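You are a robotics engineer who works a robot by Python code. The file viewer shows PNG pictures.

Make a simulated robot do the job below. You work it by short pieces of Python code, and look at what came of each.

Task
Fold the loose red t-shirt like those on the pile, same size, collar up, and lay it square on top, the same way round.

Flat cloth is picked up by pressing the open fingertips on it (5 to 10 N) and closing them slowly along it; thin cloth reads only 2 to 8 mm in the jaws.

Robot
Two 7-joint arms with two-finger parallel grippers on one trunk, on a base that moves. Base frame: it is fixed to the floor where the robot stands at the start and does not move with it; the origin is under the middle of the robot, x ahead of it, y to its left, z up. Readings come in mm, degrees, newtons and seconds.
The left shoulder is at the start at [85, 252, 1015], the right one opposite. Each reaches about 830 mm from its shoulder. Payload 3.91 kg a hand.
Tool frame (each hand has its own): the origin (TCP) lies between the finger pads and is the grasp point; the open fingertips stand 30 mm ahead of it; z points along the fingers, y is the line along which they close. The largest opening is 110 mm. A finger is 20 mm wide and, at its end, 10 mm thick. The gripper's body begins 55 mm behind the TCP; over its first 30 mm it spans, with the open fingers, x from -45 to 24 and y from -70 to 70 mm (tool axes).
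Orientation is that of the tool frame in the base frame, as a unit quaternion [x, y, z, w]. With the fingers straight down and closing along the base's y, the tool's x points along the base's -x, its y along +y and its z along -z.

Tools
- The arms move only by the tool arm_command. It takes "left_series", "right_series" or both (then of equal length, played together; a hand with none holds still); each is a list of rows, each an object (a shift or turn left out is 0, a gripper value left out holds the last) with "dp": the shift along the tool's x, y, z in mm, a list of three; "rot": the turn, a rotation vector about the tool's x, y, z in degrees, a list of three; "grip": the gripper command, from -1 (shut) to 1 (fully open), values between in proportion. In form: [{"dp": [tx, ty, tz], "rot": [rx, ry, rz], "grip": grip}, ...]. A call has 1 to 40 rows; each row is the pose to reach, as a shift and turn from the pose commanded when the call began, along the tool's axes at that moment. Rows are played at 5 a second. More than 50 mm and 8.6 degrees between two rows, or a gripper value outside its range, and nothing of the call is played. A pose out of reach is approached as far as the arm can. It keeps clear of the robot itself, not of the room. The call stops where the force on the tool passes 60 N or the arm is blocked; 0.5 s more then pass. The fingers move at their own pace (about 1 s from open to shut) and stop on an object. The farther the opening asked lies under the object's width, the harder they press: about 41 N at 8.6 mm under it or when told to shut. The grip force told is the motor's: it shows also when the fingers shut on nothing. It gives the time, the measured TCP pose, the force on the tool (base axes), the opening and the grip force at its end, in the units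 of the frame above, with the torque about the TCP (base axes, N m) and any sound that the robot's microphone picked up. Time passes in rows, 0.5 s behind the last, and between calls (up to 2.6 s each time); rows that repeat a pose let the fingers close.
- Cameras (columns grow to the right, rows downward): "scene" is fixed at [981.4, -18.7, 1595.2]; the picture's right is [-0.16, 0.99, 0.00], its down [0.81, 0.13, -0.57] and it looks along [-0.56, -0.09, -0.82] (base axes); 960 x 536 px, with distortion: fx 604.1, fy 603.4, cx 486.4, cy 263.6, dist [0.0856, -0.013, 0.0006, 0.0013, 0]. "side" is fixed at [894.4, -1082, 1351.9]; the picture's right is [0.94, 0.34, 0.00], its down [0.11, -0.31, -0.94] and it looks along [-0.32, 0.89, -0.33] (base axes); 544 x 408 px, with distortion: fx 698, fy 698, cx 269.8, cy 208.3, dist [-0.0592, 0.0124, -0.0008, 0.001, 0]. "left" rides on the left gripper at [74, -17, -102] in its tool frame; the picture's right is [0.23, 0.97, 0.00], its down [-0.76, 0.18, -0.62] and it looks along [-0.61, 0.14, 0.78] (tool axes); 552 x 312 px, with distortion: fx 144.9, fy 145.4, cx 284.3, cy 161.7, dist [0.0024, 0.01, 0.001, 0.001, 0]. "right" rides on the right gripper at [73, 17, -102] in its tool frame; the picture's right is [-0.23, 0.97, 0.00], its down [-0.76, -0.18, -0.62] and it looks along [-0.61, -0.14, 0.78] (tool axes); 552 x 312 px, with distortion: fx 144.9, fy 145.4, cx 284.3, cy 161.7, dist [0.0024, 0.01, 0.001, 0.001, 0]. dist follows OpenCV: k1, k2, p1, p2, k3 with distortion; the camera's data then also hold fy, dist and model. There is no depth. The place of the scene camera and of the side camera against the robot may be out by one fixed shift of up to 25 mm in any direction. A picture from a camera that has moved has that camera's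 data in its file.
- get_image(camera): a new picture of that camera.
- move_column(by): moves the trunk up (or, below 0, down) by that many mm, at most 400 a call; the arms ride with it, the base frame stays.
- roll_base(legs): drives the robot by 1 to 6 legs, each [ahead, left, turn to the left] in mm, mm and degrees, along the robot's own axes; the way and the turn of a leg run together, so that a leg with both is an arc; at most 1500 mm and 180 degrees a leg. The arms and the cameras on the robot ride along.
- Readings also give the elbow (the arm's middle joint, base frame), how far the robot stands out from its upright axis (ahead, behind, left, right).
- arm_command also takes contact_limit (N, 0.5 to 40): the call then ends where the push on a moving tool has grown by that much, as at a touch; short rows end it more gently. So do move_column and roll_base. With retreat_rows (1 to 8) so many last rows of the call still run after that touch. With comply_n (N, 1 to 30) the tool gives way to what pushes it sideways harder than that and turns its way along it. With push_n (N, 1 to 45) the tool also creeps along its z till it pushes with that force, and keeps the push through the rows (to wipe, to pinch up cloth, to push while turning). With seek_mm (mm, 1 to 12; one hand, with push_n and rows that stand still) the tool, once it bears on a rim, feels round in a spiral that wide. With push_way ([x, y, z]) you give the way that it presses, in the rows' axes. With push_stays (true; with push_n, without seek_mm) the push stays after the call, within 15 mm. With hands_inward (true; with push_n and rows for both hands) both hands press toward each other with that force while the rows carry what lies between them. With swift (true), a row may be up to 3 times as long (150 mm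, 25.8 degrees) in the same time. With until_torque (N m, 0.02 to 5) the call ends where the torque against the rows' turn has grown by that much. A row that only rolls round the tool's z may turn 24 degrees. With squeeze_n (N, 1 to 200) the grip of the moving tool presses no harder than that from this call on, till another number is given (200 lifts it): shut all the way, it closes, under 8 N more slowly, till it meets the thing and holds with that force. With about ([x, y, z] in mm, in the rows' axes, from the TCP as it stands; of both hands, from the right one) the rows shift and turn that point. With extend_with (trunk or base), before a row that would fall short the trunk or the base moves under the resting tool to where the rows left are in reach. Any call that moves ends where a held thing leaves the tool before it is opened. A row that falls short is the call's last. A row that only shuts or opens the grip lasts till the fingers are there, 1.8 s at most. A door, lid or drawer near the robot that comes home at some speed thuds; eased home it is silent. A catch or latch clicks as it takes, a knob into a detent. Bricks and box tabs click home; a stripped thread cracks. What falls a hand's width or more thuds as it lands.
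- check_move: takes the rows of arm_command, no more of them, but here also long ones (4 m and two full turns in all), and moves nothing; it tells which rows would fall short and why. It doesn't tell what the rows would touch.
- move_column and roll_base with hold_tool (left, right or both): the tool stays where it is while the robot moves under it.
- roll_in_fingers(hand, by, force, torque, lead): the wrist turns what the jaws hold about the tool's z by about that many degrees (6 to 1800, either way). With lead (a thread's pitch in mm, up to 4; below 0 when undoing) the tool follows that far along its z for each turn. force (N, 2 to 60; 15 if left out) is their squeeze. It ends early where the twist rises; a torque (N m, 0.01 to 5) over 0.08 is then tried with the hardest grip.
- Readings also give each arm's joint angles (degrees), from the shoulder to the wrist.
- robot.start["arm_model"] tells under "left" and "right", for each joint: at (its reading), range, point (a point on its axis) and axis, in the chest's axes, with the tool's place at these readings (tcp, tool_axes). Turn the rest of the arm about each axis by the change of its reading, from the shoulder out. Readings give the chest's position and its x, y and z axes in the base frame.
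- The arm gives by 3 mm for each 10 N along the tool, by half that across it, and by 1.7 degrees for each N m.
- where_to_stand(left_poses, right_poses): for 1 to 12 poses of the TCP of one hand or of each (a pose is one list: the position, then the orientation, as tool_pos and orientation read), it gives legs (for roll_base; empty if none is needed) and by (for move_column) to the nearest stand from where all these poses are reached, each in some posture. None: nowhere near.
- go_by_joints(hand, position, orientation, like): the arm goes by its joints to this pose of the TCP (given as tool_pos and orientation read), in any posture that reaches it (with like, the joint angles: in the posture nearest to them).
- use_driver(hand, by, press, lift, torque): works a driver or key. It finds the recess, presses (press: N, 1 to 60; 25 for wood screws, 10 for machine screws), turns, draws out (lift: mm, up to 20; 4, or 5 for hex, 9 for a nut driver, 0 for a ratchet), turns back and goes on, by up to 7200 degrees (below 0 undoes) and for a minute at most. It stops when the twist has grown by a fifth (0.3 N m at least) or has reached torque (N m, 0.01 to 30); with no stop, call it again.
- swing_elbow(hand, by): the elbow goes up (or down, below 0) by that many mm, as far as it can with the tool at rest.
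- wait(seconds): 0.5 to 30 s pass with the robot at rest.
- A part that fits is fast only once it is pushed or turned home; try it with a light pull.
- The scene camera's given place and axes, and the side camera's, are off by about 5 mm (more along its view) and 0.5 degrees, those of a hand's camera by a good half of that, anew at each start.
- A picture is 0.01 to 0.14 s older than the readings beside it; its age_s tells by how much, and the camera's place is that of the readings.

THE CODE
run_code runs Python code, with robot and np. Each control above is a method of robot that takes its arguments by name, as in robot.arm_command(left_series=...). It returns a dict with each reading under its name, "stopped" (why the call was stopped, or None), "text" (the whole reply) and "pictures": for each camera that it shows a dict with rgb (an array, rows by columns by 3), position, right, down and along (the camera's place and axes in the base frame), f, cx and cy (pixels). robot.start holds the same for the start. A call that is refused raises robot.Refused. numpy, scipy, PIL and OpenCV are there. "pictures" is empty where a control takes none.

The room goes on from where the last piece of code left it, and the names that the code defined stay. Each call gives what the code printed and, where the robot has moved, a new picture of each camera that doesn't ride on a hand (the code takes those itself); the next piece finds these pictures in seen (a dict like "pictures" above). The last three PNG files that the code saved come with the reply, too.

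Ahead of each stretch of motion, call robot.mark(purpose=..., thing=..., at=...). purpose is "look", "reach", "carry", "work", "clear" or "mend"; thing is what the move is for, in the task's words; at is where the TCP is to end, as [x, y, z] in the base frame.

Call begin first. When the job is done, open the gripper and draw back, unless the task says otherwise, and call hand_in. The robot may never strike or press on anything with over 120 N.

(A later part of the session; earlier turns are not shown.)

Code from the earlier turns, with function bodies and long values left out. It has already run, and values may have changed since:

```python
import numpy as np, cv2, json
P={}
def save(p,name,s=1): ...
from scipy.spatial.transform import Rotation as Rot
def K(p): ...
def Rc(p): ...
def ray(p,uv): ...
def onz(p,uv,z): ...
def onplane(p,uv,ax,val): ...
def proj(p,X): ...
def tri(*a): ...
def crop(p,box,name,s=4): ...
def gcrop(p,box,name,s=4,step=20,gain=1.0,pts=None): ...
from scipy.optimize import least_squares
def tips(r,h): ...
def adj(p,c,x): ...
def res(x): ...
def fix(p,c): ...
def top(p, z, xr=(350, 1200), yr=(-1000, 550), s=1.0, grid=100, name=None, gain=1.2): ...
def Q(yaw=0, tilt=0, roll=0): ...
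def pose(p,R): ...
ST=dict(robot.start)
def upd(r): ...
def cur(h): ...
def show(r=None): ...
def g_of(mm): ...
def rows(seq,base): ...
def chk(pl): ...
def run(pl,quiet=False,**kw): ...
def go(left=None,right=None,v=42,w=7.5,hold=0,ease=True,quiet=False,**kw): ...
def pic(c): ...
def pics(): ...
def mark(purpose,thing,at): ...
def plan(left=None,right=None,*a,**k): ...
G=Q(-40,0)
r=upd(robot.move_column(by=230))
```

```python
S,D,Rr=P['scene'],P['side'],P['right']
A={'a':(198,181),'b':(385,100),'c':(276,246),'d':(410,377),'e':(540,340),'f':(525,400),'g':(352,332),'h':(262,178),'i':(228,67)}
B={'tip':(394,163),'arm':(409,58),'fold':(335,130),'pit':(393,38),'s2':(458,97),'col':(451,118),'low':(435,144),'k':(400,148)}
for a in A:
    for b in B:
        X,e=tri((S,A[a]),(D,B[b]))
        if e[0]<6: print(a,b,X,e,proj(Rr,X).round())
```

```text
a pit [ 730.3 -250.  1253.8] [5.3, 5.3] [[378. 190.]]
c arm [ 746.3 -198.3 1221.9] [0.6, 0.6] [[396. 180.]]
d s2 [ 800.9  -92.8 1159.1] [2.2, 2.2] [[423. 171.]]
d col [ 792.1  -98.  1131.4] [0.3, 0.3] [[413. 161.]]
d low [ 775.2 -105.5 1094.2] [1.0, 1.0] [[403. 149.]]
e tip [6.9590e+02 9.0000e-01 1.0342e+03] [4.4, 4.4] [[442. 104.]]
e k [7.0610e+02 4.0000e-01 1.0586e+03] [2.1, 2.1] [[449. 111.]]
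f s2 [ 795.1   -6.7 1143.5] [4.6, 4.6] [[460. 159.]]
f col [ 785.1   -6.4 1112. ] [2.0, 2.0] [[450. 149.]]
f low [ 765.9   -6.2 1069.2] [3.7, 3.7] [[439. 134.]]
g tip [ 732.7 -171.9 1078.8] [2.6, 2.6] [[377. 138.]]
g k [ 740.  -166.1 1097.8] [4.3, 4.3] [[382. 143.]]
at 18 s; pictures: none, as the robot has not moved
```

```python
for a in 'abhi':
    print(a,tri((S,A[a]),(Rr,(428,217))),[(onz(S,A[a],z).round(),proj(Rr,onz(S,A[a],z)).round(),proj(D,onz(S,A[a],z)).round()) for z in(1280,1340)])
print('fold',tri((D,(335,130)),(Rr,(433,88))),'seam',tri((D,(352,60)),(Rr,(445,138))),'pit',tri((D,(393,38)),(Rr,(425,174))))
```

```text
a (array([ 756.9, -205.1, 1303.4]), [11.6, 11.6]) [(array([ 744., -233., 1280.]), array([[395., 206.]]), array([[406.,  11.]])), (array([ 791., -188., 1340.]), array([[445., 254.]]), array([[455., -42.]]))]
b (array([ 718.2, -160. , 1314.4]), [48.4, 48.4]) [(array([ 647., -137., 1280.]), array([[503., 151.]]), array([[345.,   5.]])), (array([ 714., -111., 1340.]), array([[568., 227.]]), array([[402., -42.]]))]
h (array([ 752.6, -187.8, 1298.8]), [5.3, 5.3]) [(array([ 734., -195., 1280.]), array([[421., 200.]]), array([[403.,   9.]])), (array([ 783., -157., 1340.]), array([[472., 251.]]), array([[452., -42.]]))]
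i (array([ 693.9, -224.6, 1328. ]), [7.3, 7.3]) [(array([ 635., -259., 1280.]), array([[393., 160.]]), array([[309.,  10.]])), (array([ 704., -208., 1340.]), array([[456., 227.]]), array([[378., -43.]]))]
fold (array([ 624. ,  -88.4, 1097.6]), [1.4, 1.4]) seam (array([ 662.3, -140.1, 1211.9]), [3.9, 3.9]) pit (array([ 718.3, -168.4, 1241.7]), [1.2, 1.2])
at 18 s; pictures: none, as the robot has not moved
```

```python
mark('work','loose red t-shirt',[680,-60,1350])
pl=plan(left=[([680,-60,1350],Q(-40,70))],v=30);
r=run(pl)
pics()
gcrop(P['scene'],(220,0,600,480),'a.png',2.5,gain=2.0)
gcrop(P['side'],(280,0,490,330),'b.png',4,gain=1.6)
gcrop(P['right'],(350,60,552,312),'c.png',4,gain=1.6)
```

```text
left [ 676.8  -60.  1351.3] z [ 0.72 -0.61 -0.34] y [ 0.64  0.77 -0.  ] F [4.1, -1.0, 1.3] gap 5.1 40.2 q [90.5, 33.8, -46.0, 123.5, 56.5, -74.7, 41.6] elb [521.0, 299.0, 1227.0]
right [ 557.2 -391.3 1334.2] z [-0.01 -0.01 -1.  ] y [-0.    1.   -0.01] F [0.1, -0.1, 0.0] gap 110.0 0.0 q [-0.4, 141.6, 34.5, 108.1, 142.9, -87.7, 37.9] elb [303.9, -566.0, 1515.0]
base [219.2, -119.9, 0.3] chest [213.5, -120.2, 1255.1] [0.9862, 0.0, -0.1658] trunk [-505.0, 10.0] t 20.4 stopped None
  > left joints allow a turn about the tool's z of: [290.0, -170.0]
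at 21 s; pictures: scene, side, a.png, b.png, c.png
```

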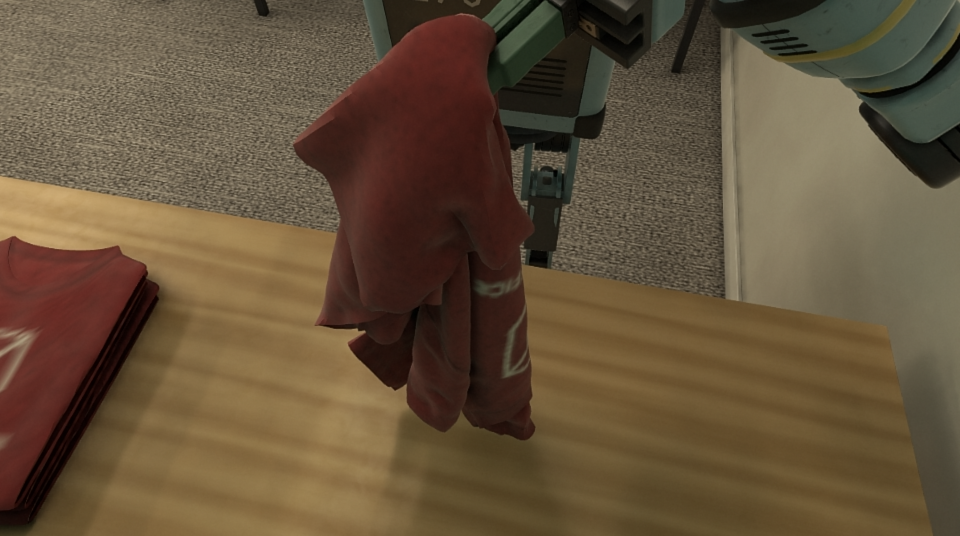

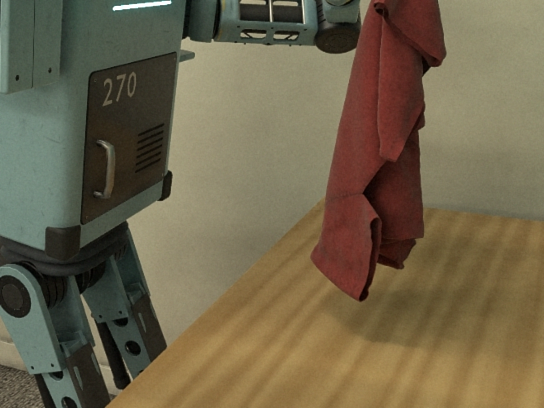

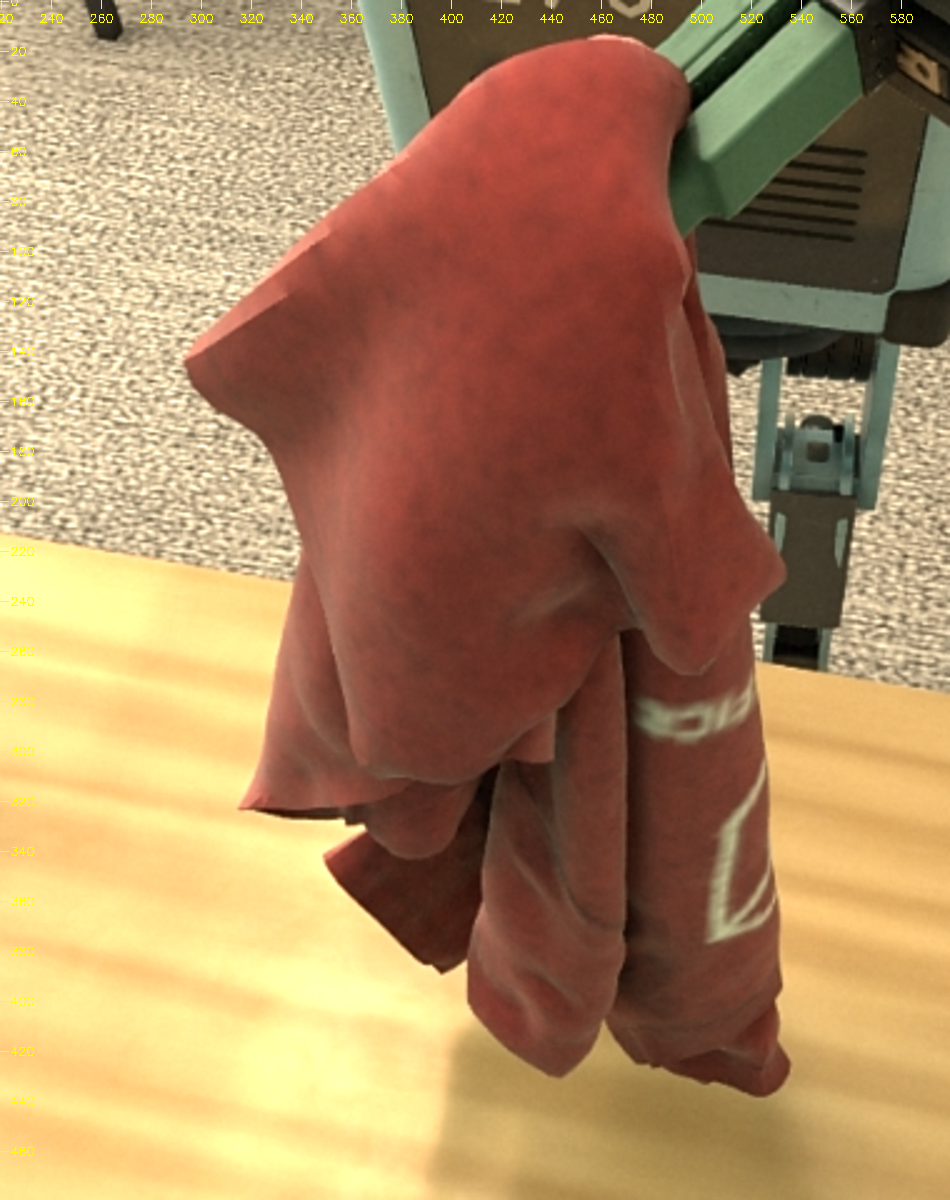

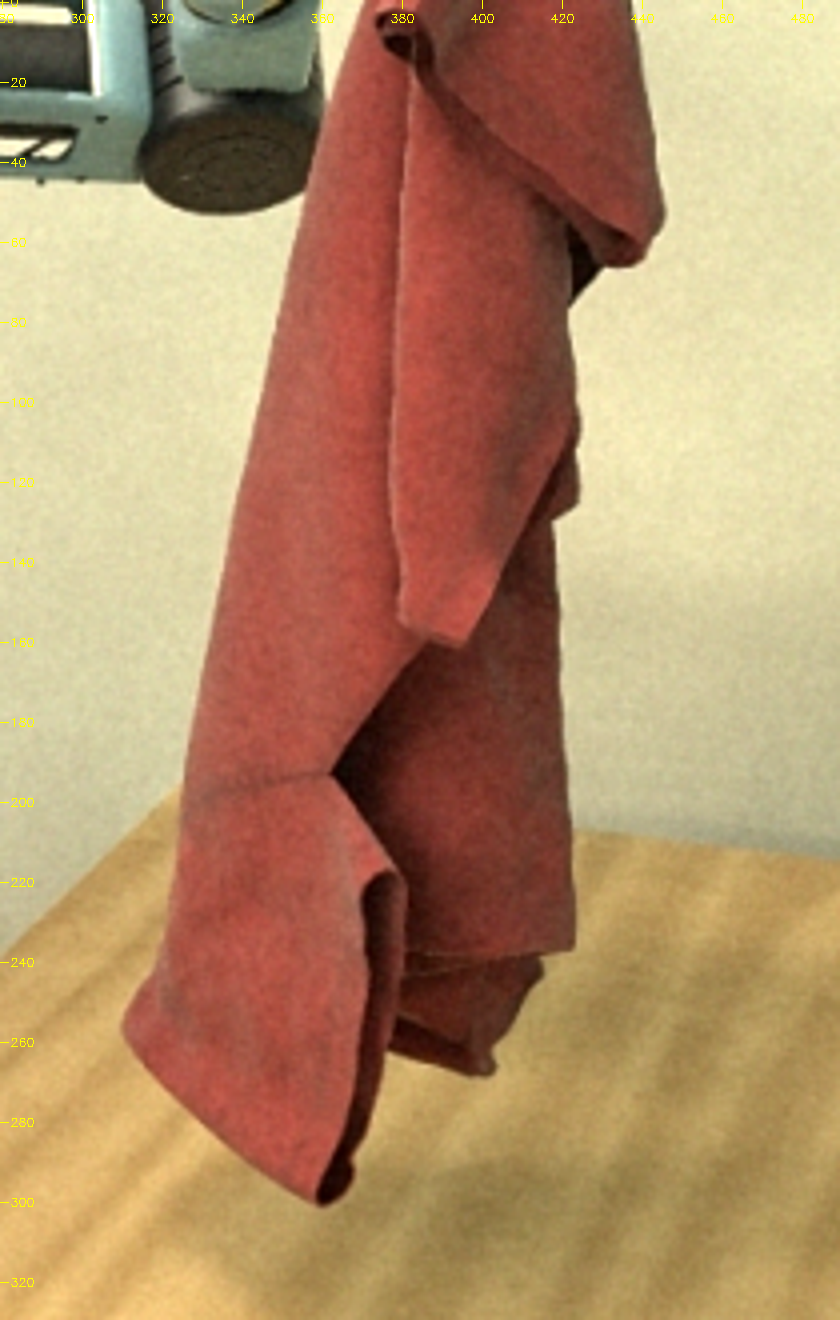

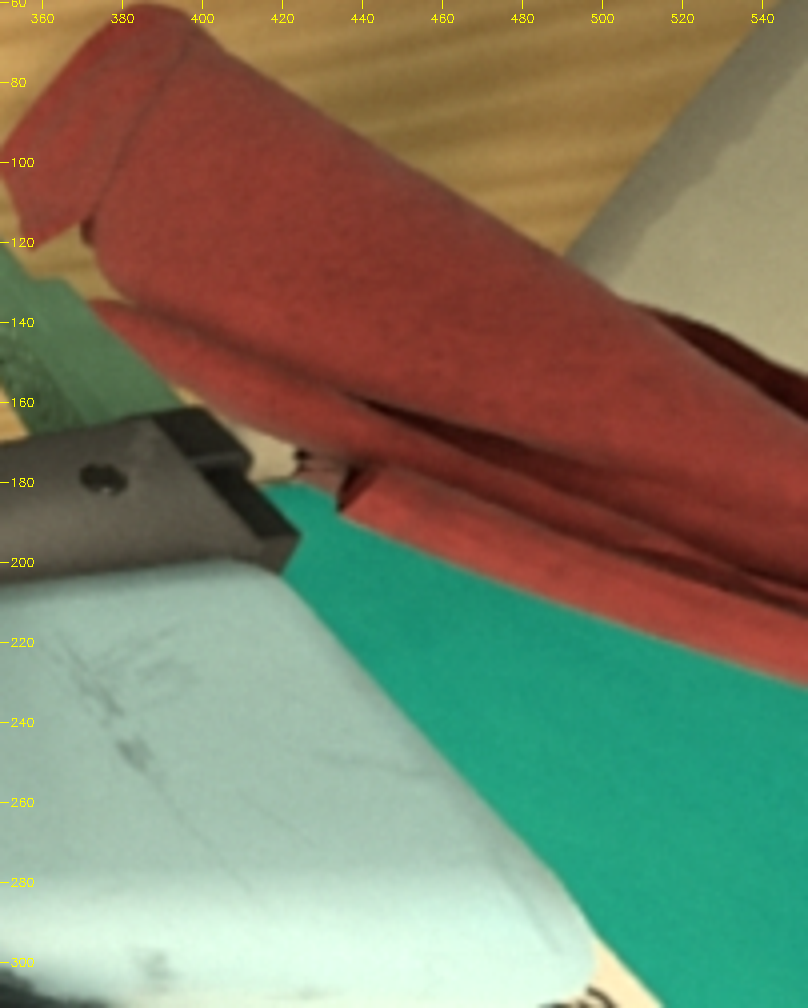

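```python
S,D,Rr=P['scene'],P['side'],P['right']
print('tip',tri((S,(396,388)),(D,(361,300))),'arm',tri((S,(349,343)),(D,(377,218))),'fold',tri((D,(310,256)),(Rr,(385,61))),'a',tri((S,(317,323)),(D,(388,158)),(Rr,(373,136))))
for yaw in (80,95):
  G=Q(yaw,65)
  pl=plan(right=[([670,-310,1000],Q(yaw-10,60),.7),([695,-235,925],G),[695,-168,898]]);chk(pl)
  pl=plan(right=[([670,-310,1000],Q(yaw-10,60),.7),([695,-235,925],G),[695,-168,898],[700,-300,1100],([680,-220,1750],Q(50,100))]);chk(pl)
```

```text
tip (array([ 695.9, -164.6,  865.9]), [2.7, 2.7]) arm (array([ 715.1, -193.7, 1007.7]), [0.9, 0.9]) fold (array([589.3, -83.1, 888.7]), [0.0, 0.0]) a (array([ 727.2, -194.3, 1089.2]), [12.2, 3.0, 10.9])
19 rows: right hand would fall short: row 14, 15, 16, 17, 18, 19 (row 14: joint 1, 5 at its end (1 is at the shoulder); short by 32.0 mm and 6.0 degrees; another posture of the arm reaches the last pose; with extend_with the robot looks for a place from which the rows are in reach)
46 rows: right hand would fall short: row 13, 14, 15, 16, 17, 18, 19, 20, 21, 22, 23, 24, 40 (row 13: joint 1, 5 at its end (1 is at the shoulder); short by 17.0 mm and 4.0 degrees; another posture of the arm reaches the last pose; with extend_with the robot looks for a place from which the rows are in reach)
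20 rows: right hand would fall short: row 14, 15, 16, 17, 18, 19, 20 (row 14: joint 1, 5 at its end (1 is at the shoulder); short by 6.0 mm and 1.0 degrees; another posture of the arm reaches the last pose; with extend_with the robot looks for a place from which the rows are in reach)
47 rows: right hand would fall short: row 14, 15, 16, 17, 18, 19, 20, 21, 22, 23, 24, 25, 26, 27, 40 (row 14: joint 1, 5 at its end (1 is at the shoulder); short by 14.0 mm and 3.0 degrees; another posture of the arm reaches the last pose; with extend_with the robot looks for a place from which the rows are in reach)
at 21 s; pictures: scene, side
```

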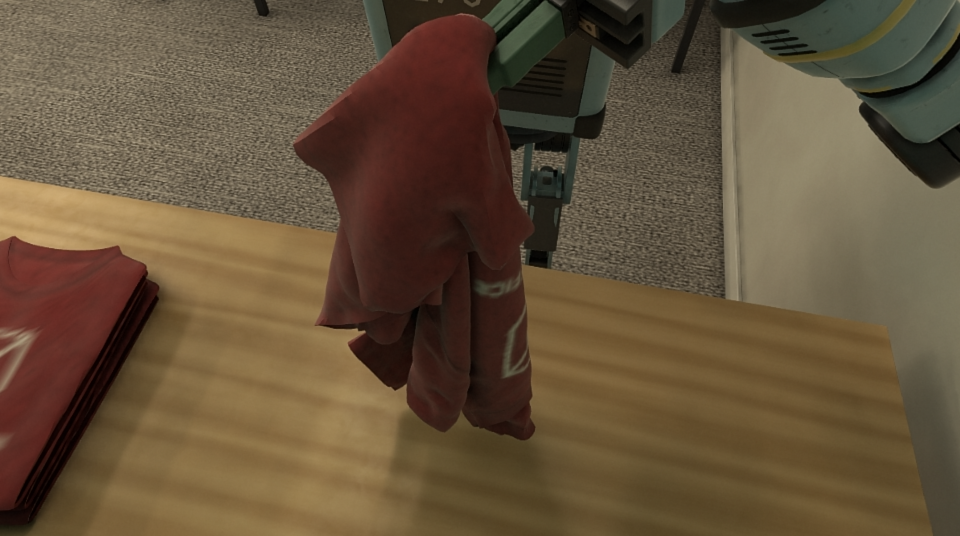

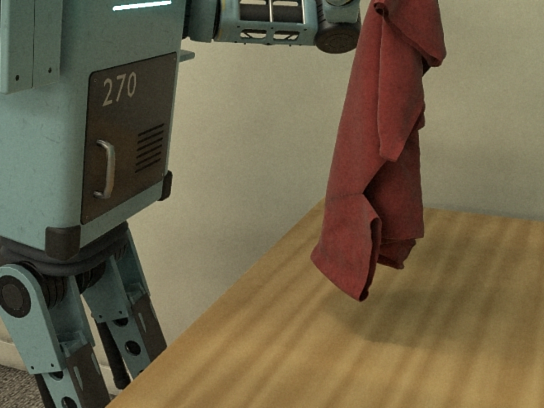

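```python
AM=robot.start['arm_model']
def chest(): return np.array(ST['chest position']),np.array(ST['chest axes']).T
def fk(h,q,ch=None,full=False):
    m=AM[h];R=np.eye(3);t=np.zeros(3);pts=[]
    for a,p,d in zip(m['axis'],m['point'],np.radians(np.array(q)-m['at'])):
        a=np.array(a);p=np.array(p);pts.append(R@p+t)
        Ri=Rot.from_rotvec(a/np.linalg.norm(a)*d).as_matrix();t=t+R@(p-Ri@p);R=R@Ri
    c,C=ch or chest()
    X=C@(R@np.array(m['tcp'])+t)+c;Rt=Rot.from_matrix(C@R@np.array(m['tool_axes']).T)
    return (X,Rt,np.array(pts)@C.T+c) if full else (X,Rt)
for h in('left','right'): X,R=fk(h,ST[h+'_joint angles']);print(X,cur(h)[0],np.degrees((R.inv()*cur(h)[1]).magnitude()))
def ik(h,p,R,q0,ch=None,wq=.02):
    lo,hi=np.array(AM[h]['range']).T;q0=np.clip(q0,lo+1,hi-1)
    def f(q):
        X,Rt=fk(h,q,ch);return np.r_[X-p,(Rt.inv()*R).as_rotvec(degrees=True)*3,(q-q0)*wq]
    s=least_squares(f,q0,bounds=(lo+.5,hi-.5),max_nfev=60);return s.x,np.linalg.norm(f(s.x)[:6])
G=Q(85,65);rng=np.random.default_rng(0);lo,hi=np.array(AM['right']['range']).T
for i in range(14):
    q,e=ik('right',np.array([685,-260,925.]),G,rng.uniform(lo,hi))
    if e<2: print(q.round(),fk('right',q,full=True)[2][3].round())
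```

```text
[ 677.15727276  -59.39716554 1351.3758485 ] [ 676.8  -60.  1351.3] 0.1258163713408428
[ 557.59863337 -390.97877212 1334.66826516] [ 557.2 -391.3 1334.2] 0.18824809586387992
[ 104.   34. -146.   87.   39.   41.   35.] [ 519. -546. 1249.]
[ 104.  -18.  146.   87.  -71.  -95. -161.] [ 556. -285. 1252.]
[ 104.  -18.  146.   87.  -71.  -95. -161.] [ 556. -285. 1252.]
[104. -18. 146.  87. 109.  95.  19.] [ 556. -285. 1252.]
[  96.   42. -130.   87. -163.  -36. -130.] [ 495. -576. 1215.]
[  96.   42. -130.   87. -163.  -36. -130.] [ 495. -576. 1215.]
[  96.   42. -130.   87. -163.  -36. -130.] [ 496. -576. 1215.]
[ 104.   34. -146.   87. -141.  -41. -145.] [ 519. -546. 1249.]
[ 35.  33. -31.  87. 100. -66. -72.] [ 381. -540. 1003.]
[ 72.  48. -93.  87. -29.  38.  83.] [ 449. -601. 1138.]
[ 29.  19. -11.  87. -96.  82. 108.] [ 367. -473.  963.]
at 21 s; pictures: none, as the robot has not moved
```

```python
G=Q(85,65);pp=np.array([672,-290,950.])
q,e=ik('right',pp,G,np.array([45,38,-50,87,115,-55,-90.]));print(q.round(),e)
q0=np.array(ST['right_joint angles'])
for t in np.linspace(0,1,9):
    X,R,pts=fk('right',q0+(q-q0)*t,full=True);print(X.round(),R.apply([0,0,1]).round(2),pts[3].round(),pts[5].round())
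```

```text
[ 44.  48. -49.  92. 118. -55. -76.] 0.0038680224157615823
[ 558. -391. 1335.] [-0. -0. -1.] [ 304. -566. 1515.] [ 558. -390. 1525.]
[ 576. -463. 1323.] [ 0.09  0.18 -0.98] [ 277. -620. 1472.] [ 558. -497. 1509.]
[ 589. -523. 1289.] [ 0.18  0.34 -0.92] [ 259. -662. 1416.] [ 555. -588. 1464.]
[ 602. -561. 1233.] [ 0.25  0.48 -0.84] [ 252. -691. 1351.] [ 555. -652. 1393.]
[ 618. -569. 1165.] [ 0.28  0.6  -0.75] [ 257. -704. 1282.] [ 564. -682. 1307.]
[ 637. -543. 1094.] [ 0.28  0.7  -0.65] [ 276. -702. 1214.] [ 583. -676. 1218.]
[ 657. -483. 1029.] [ 0.25  0.79 -0.56] [ 305. -683. 1153.] [ 609. -633. 1137.]
[ 671. -396.  980.] [ 0.18  0.86 -0.48] [ 343. -650. 1103.] [ 637. -559. 1072.]
[ 672. -290.  950.] [ 0.08  0.9  -0.42] [ 386. -605. 1067.] [ 657. -462. 1030.]
at 21 s; pictures: none, as the robot has not moved
```

```python
def gj(h,p,R,like):
    r=upd(robot.go_by_joints(hand=h,position=[float(v) for v in p],orientation=[float(v) for v in R.as_quat()],like=[float(v) for v in like]));show(r);return r
mark('reach','sleeve of the loose t-shirt',[685,-165,895])
gj('right',pp,G,q)
pics()
gcrop(P['right'],(130,0,450,220),'c.png',4,gain=1.6,pts=proj(P['right'],[[696,-165,866],[589,-83,889],[715,-194,1008]]))
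chk(plan(right=[([680,-215,912],G,.6),[684,-165,892],[700,-300,1100],([680,-220,1720],Q(50,100))]));
```

```text
left [ 676.8  -59.9 1351.8] z [ 0.72 -0.61 -0.34] y [ 0.64  0.77 -0.  ] F [4.3, -1.1, 1.3] gap 5.1 41.4 q [90.2, 33.8, -46.1, 123.4, 56.5, -74.5, 41.5] elb [520.0, 299.1, 1227.0]
right [ 672.2 -289.9  949.8] z [ 0.08  0.9  -0.42] y [-1.    0.09  0.  ] F [0.6, -0.6, 0.9] gap 110.0 0.0 q [42.1, 46.5, -45.6, 91.8, 116.0, -56.8, -75.2] elb [382.0, -598.8, 1058.0]
base [219.2, -119.9, 0.3] chest [212.4, -120.3, 1255.6] [0.9868, 0.0, -0.1617] trunk [-505.0, 10.0] t 25.4 stopped None
30 rows: every row is in reach
at 26 s; pictures: scene, side, c.png
```

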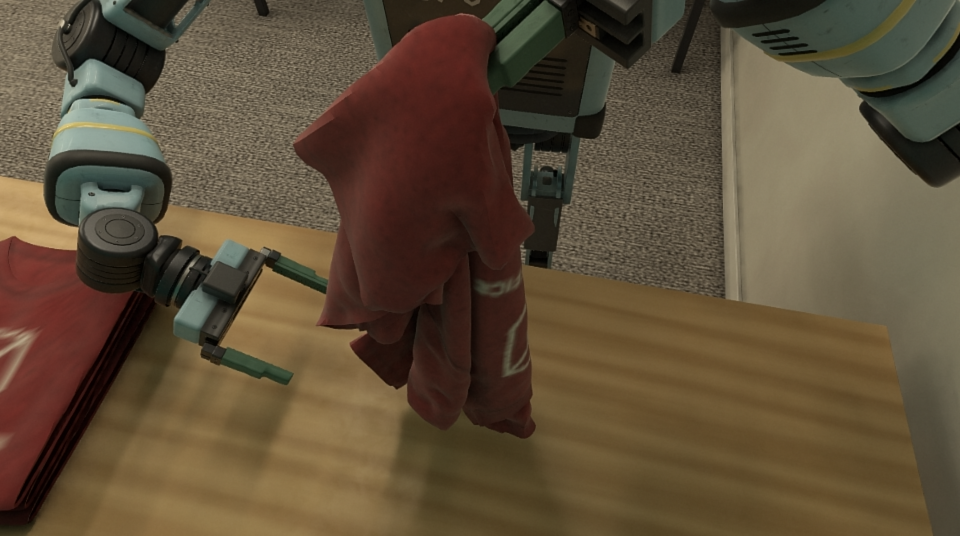

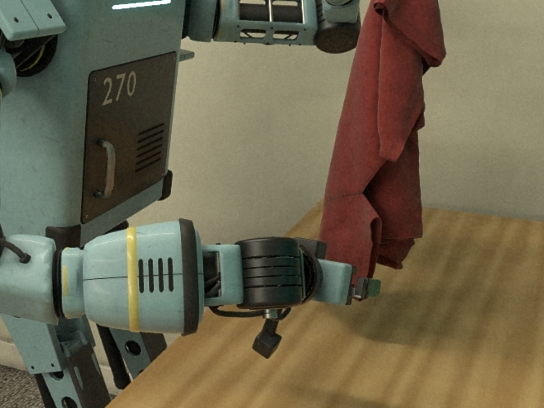

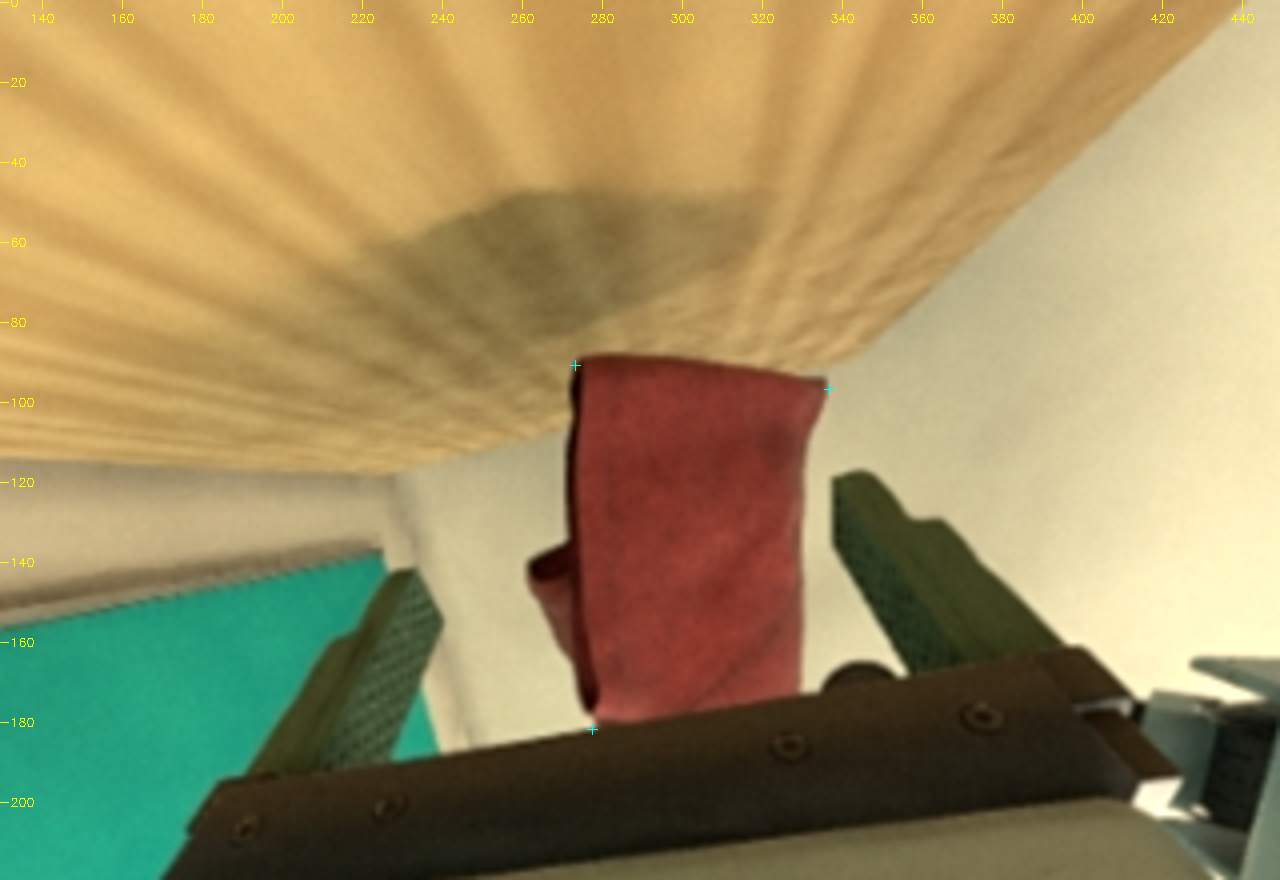

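```python
go(right=[([678,-215,915],G,.75),[680,-152,893]],v=28,quiet=True)
go(right=[(None,None,-1)],hold=1)
pics()
gcrop(P['right'],(130,0,450,220),'c.png',4,gain=1.6)
pl=plan(right=[[690,-290,1050],([690,-300,1400],Q(65,85)),([690,-200,1740],Q(50,100))],left=[([680,10,1330],),([660,40,1200],Q(-55,70)),([620,130,1080],Q(-70,70))]);chk(pl);
```

```text
left [ 676.8  -59.9 1351.8] z [ 0.72 -0.61 -0.34] y [ 0.64  0.77 -0.  ] F [4.3, -1.0, 1.3] gap 5.1 41.2 q [90.4, 33.8, -46.0, 123.4, 56.6, -74.6, 41.5] elb [521.0, 299.0, 1227.1]
right [ 681.1 -152.1  892.8] z [ 0.08  0.9  -0.42] y [-1.    0.09 -0.01] F [0.6, -0.2, 0.8] gap 2.8 41.1 q [44.8, 28.6, -54.8, 83.6, 103.1, -46.9, -70.5] elb [422.9, -509.9, 1014.0]
base [219.2, -119.9, 0.3] chest [212.9, -120.3, 1255.2] [0.9864, 0.0, -0.1641] trunk [-505.0, 10.0] t 30.2 stopped None
  > right joints allow a turn about the tool's z of: [270.0, -100.0]
24 rows: every row is in reach
at 30 s; pictures: scene, side, c.png
```

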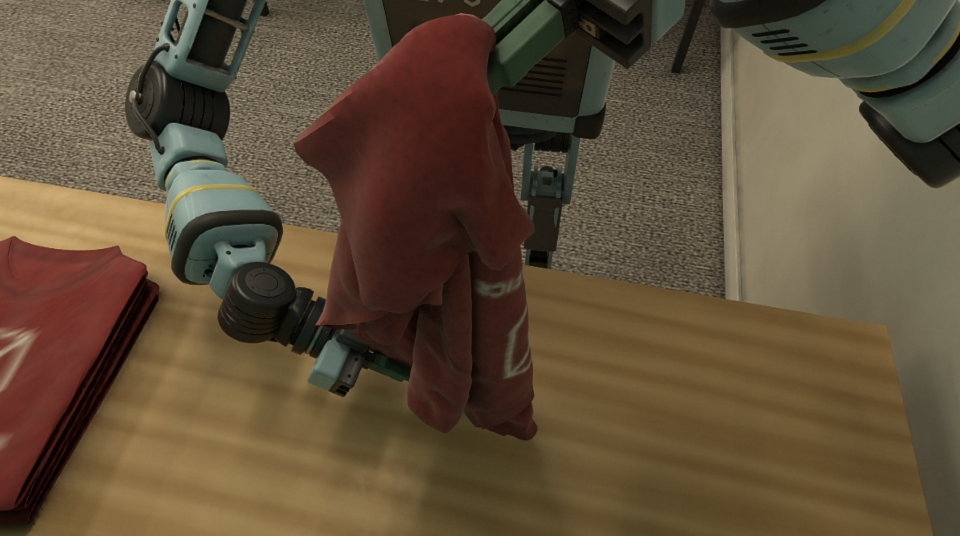

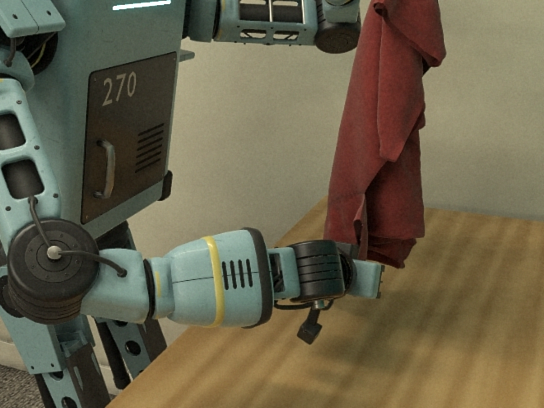

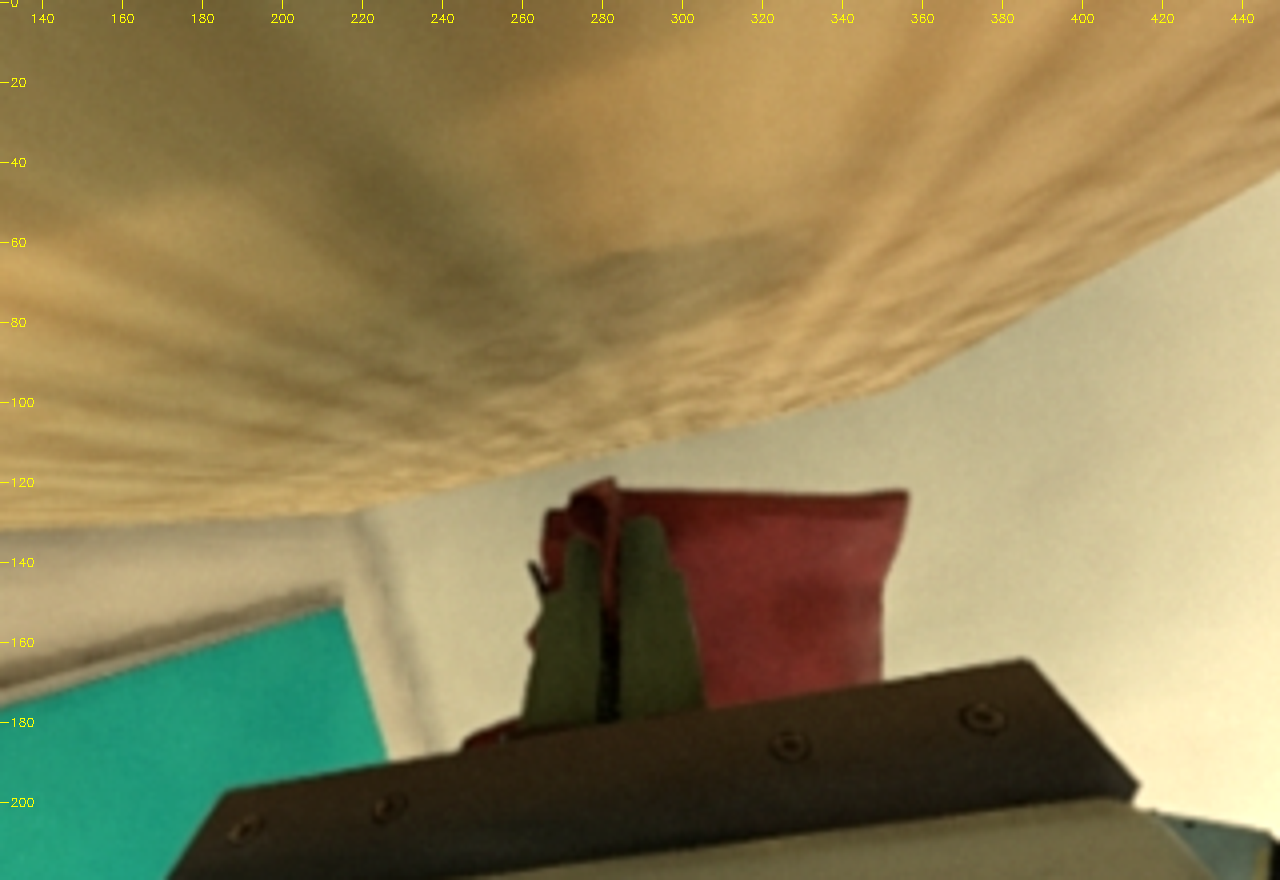

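```python
mark('work','loose red t-shirt',[690,-200,1740])
go(right=[[690,-280,1030],([690,-290,1330],Q(65,85)),([690,-280,1420],Q(62,88)),([690,-200,1740],Q(50,100))],
   left=[[680,-10,1330],([670,30,1220],Q(-50,60),-1),([660,60,1190],Q(-55,55),.6),([620,130,1080],Q(-70,70),1)],v=[40,40,22,40])
pics()
gcrop(P['scene'],(220,0,600,480),'a.png',2.5,gain=2.0)
gcrop(P['side'],(280,0,490,330),'b.png',4,gain=1.6)
save(P['left'],'c.png',2)
```

```text
left [ 620.   130.7 1080.6] z [ 0.33 -0.88 -0.34] y [0.94 0.35 0.  ] F [3.0, 0.1, 2.9] gap 107.4 0.0 q [27.3, 74.6, -28.2, 118.3, 131.8, -39.1, -66.2] elb [289.1, 449.1, 1163.1]
right [ 692.5 -198.  1740.2] z [0.63 0.76 0.17] y [-0.77  0.64 -0.  ] F [1.9, -0.8, -0.6] gap 2.8 41.4 q [131.9, 20.8, -46.8, 65.9, 85.2, -51.5, 11.9] elb [490.9, -470.1, 1440.0]
base [219.2, -119.9, 0.3] chest [213.4, -120.5, 1254.8] [0.9861, 0.0, -0.1661] trunk [-505.0, 10.0] t 36.2 stopped None
  > left joints allow a turn about the tool's z of: [120.0, -250.0]
  > right joints allow a turn about the tool's z of: [160.0, -180.0]
at 39 s; pictures: scene, side, a.png, b.png, c.png
```

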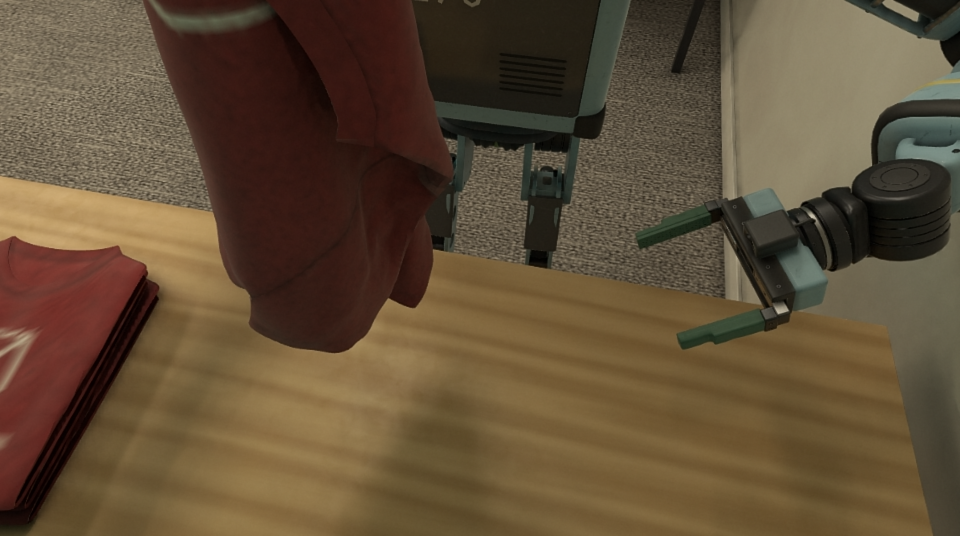

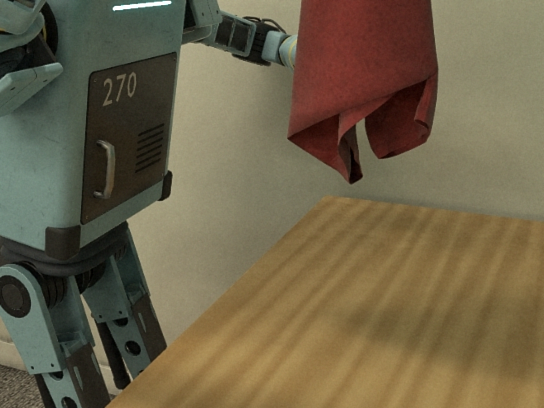

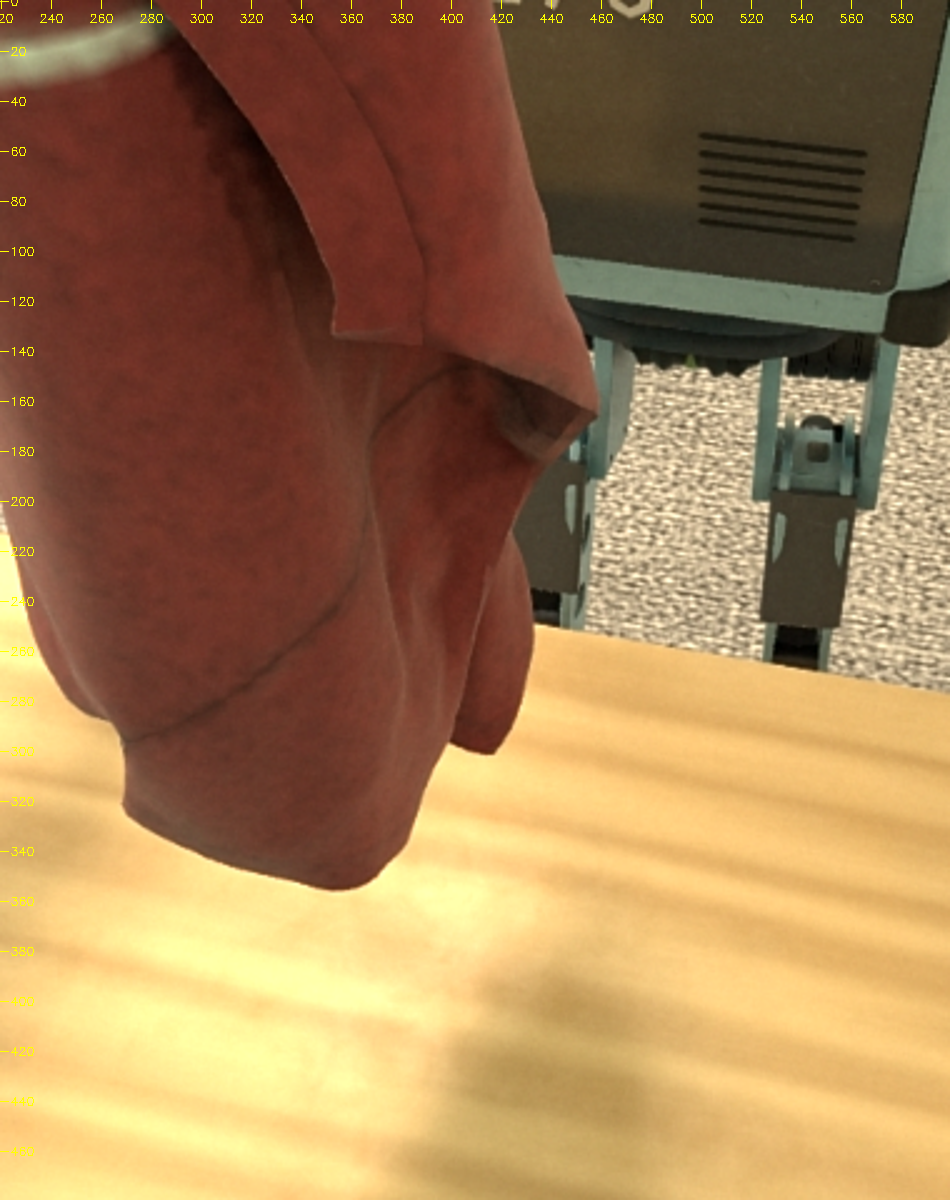

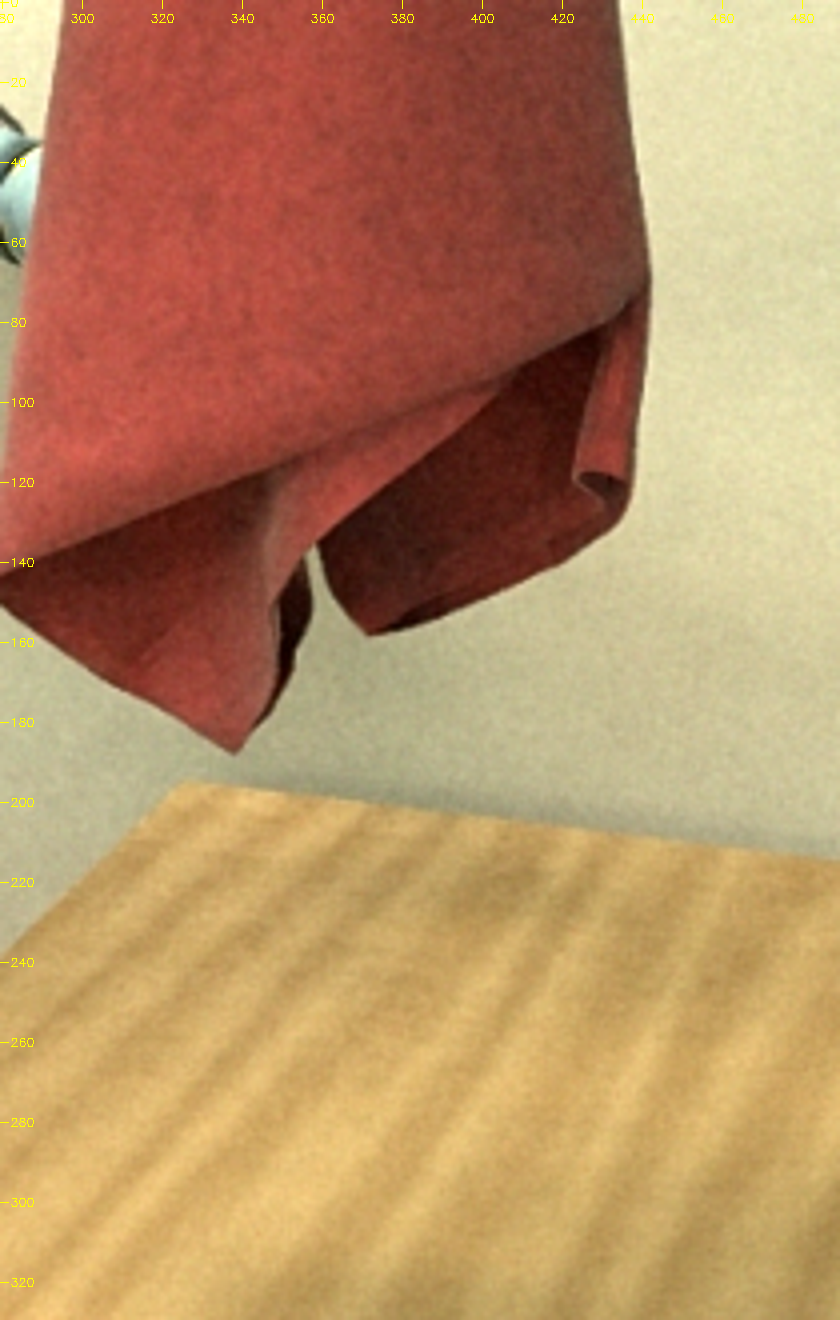

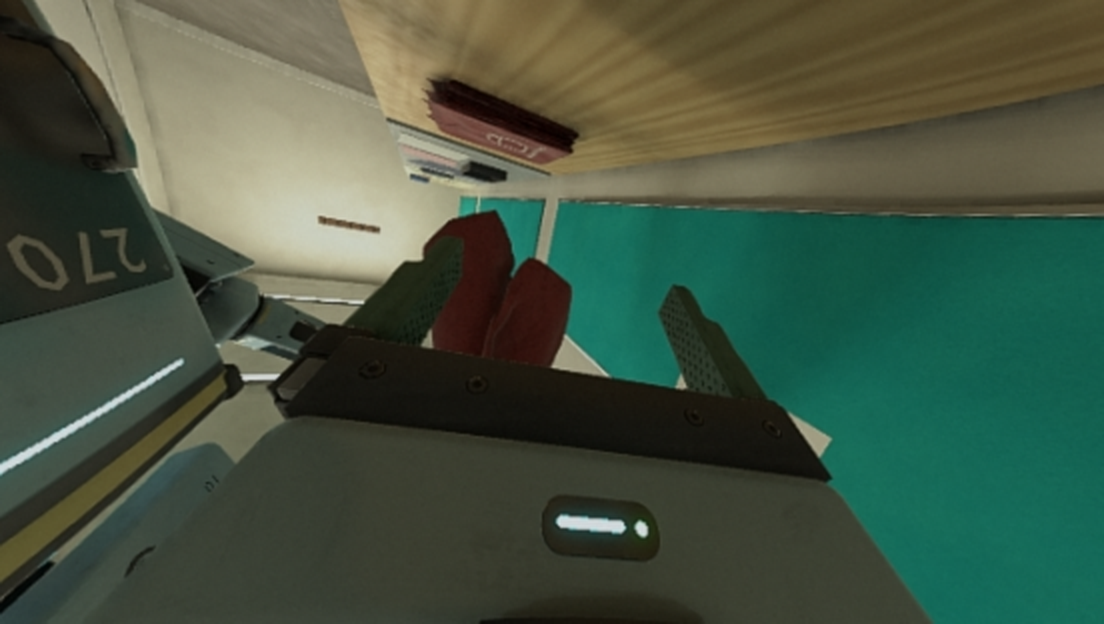

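```python
pics()
gcrop(P['scene'],(180,100,500,400),'a.png',3.5,gain=2.0)
gcrop(P['side'],(260,0,470,210),'b.png',5,gain=1.6)
gcrop(P['left'],(180,80,340,200),'c.png',7,gain=2.4)
```

```text
at 44 s; pictures: a.png, b.png, c.png
```

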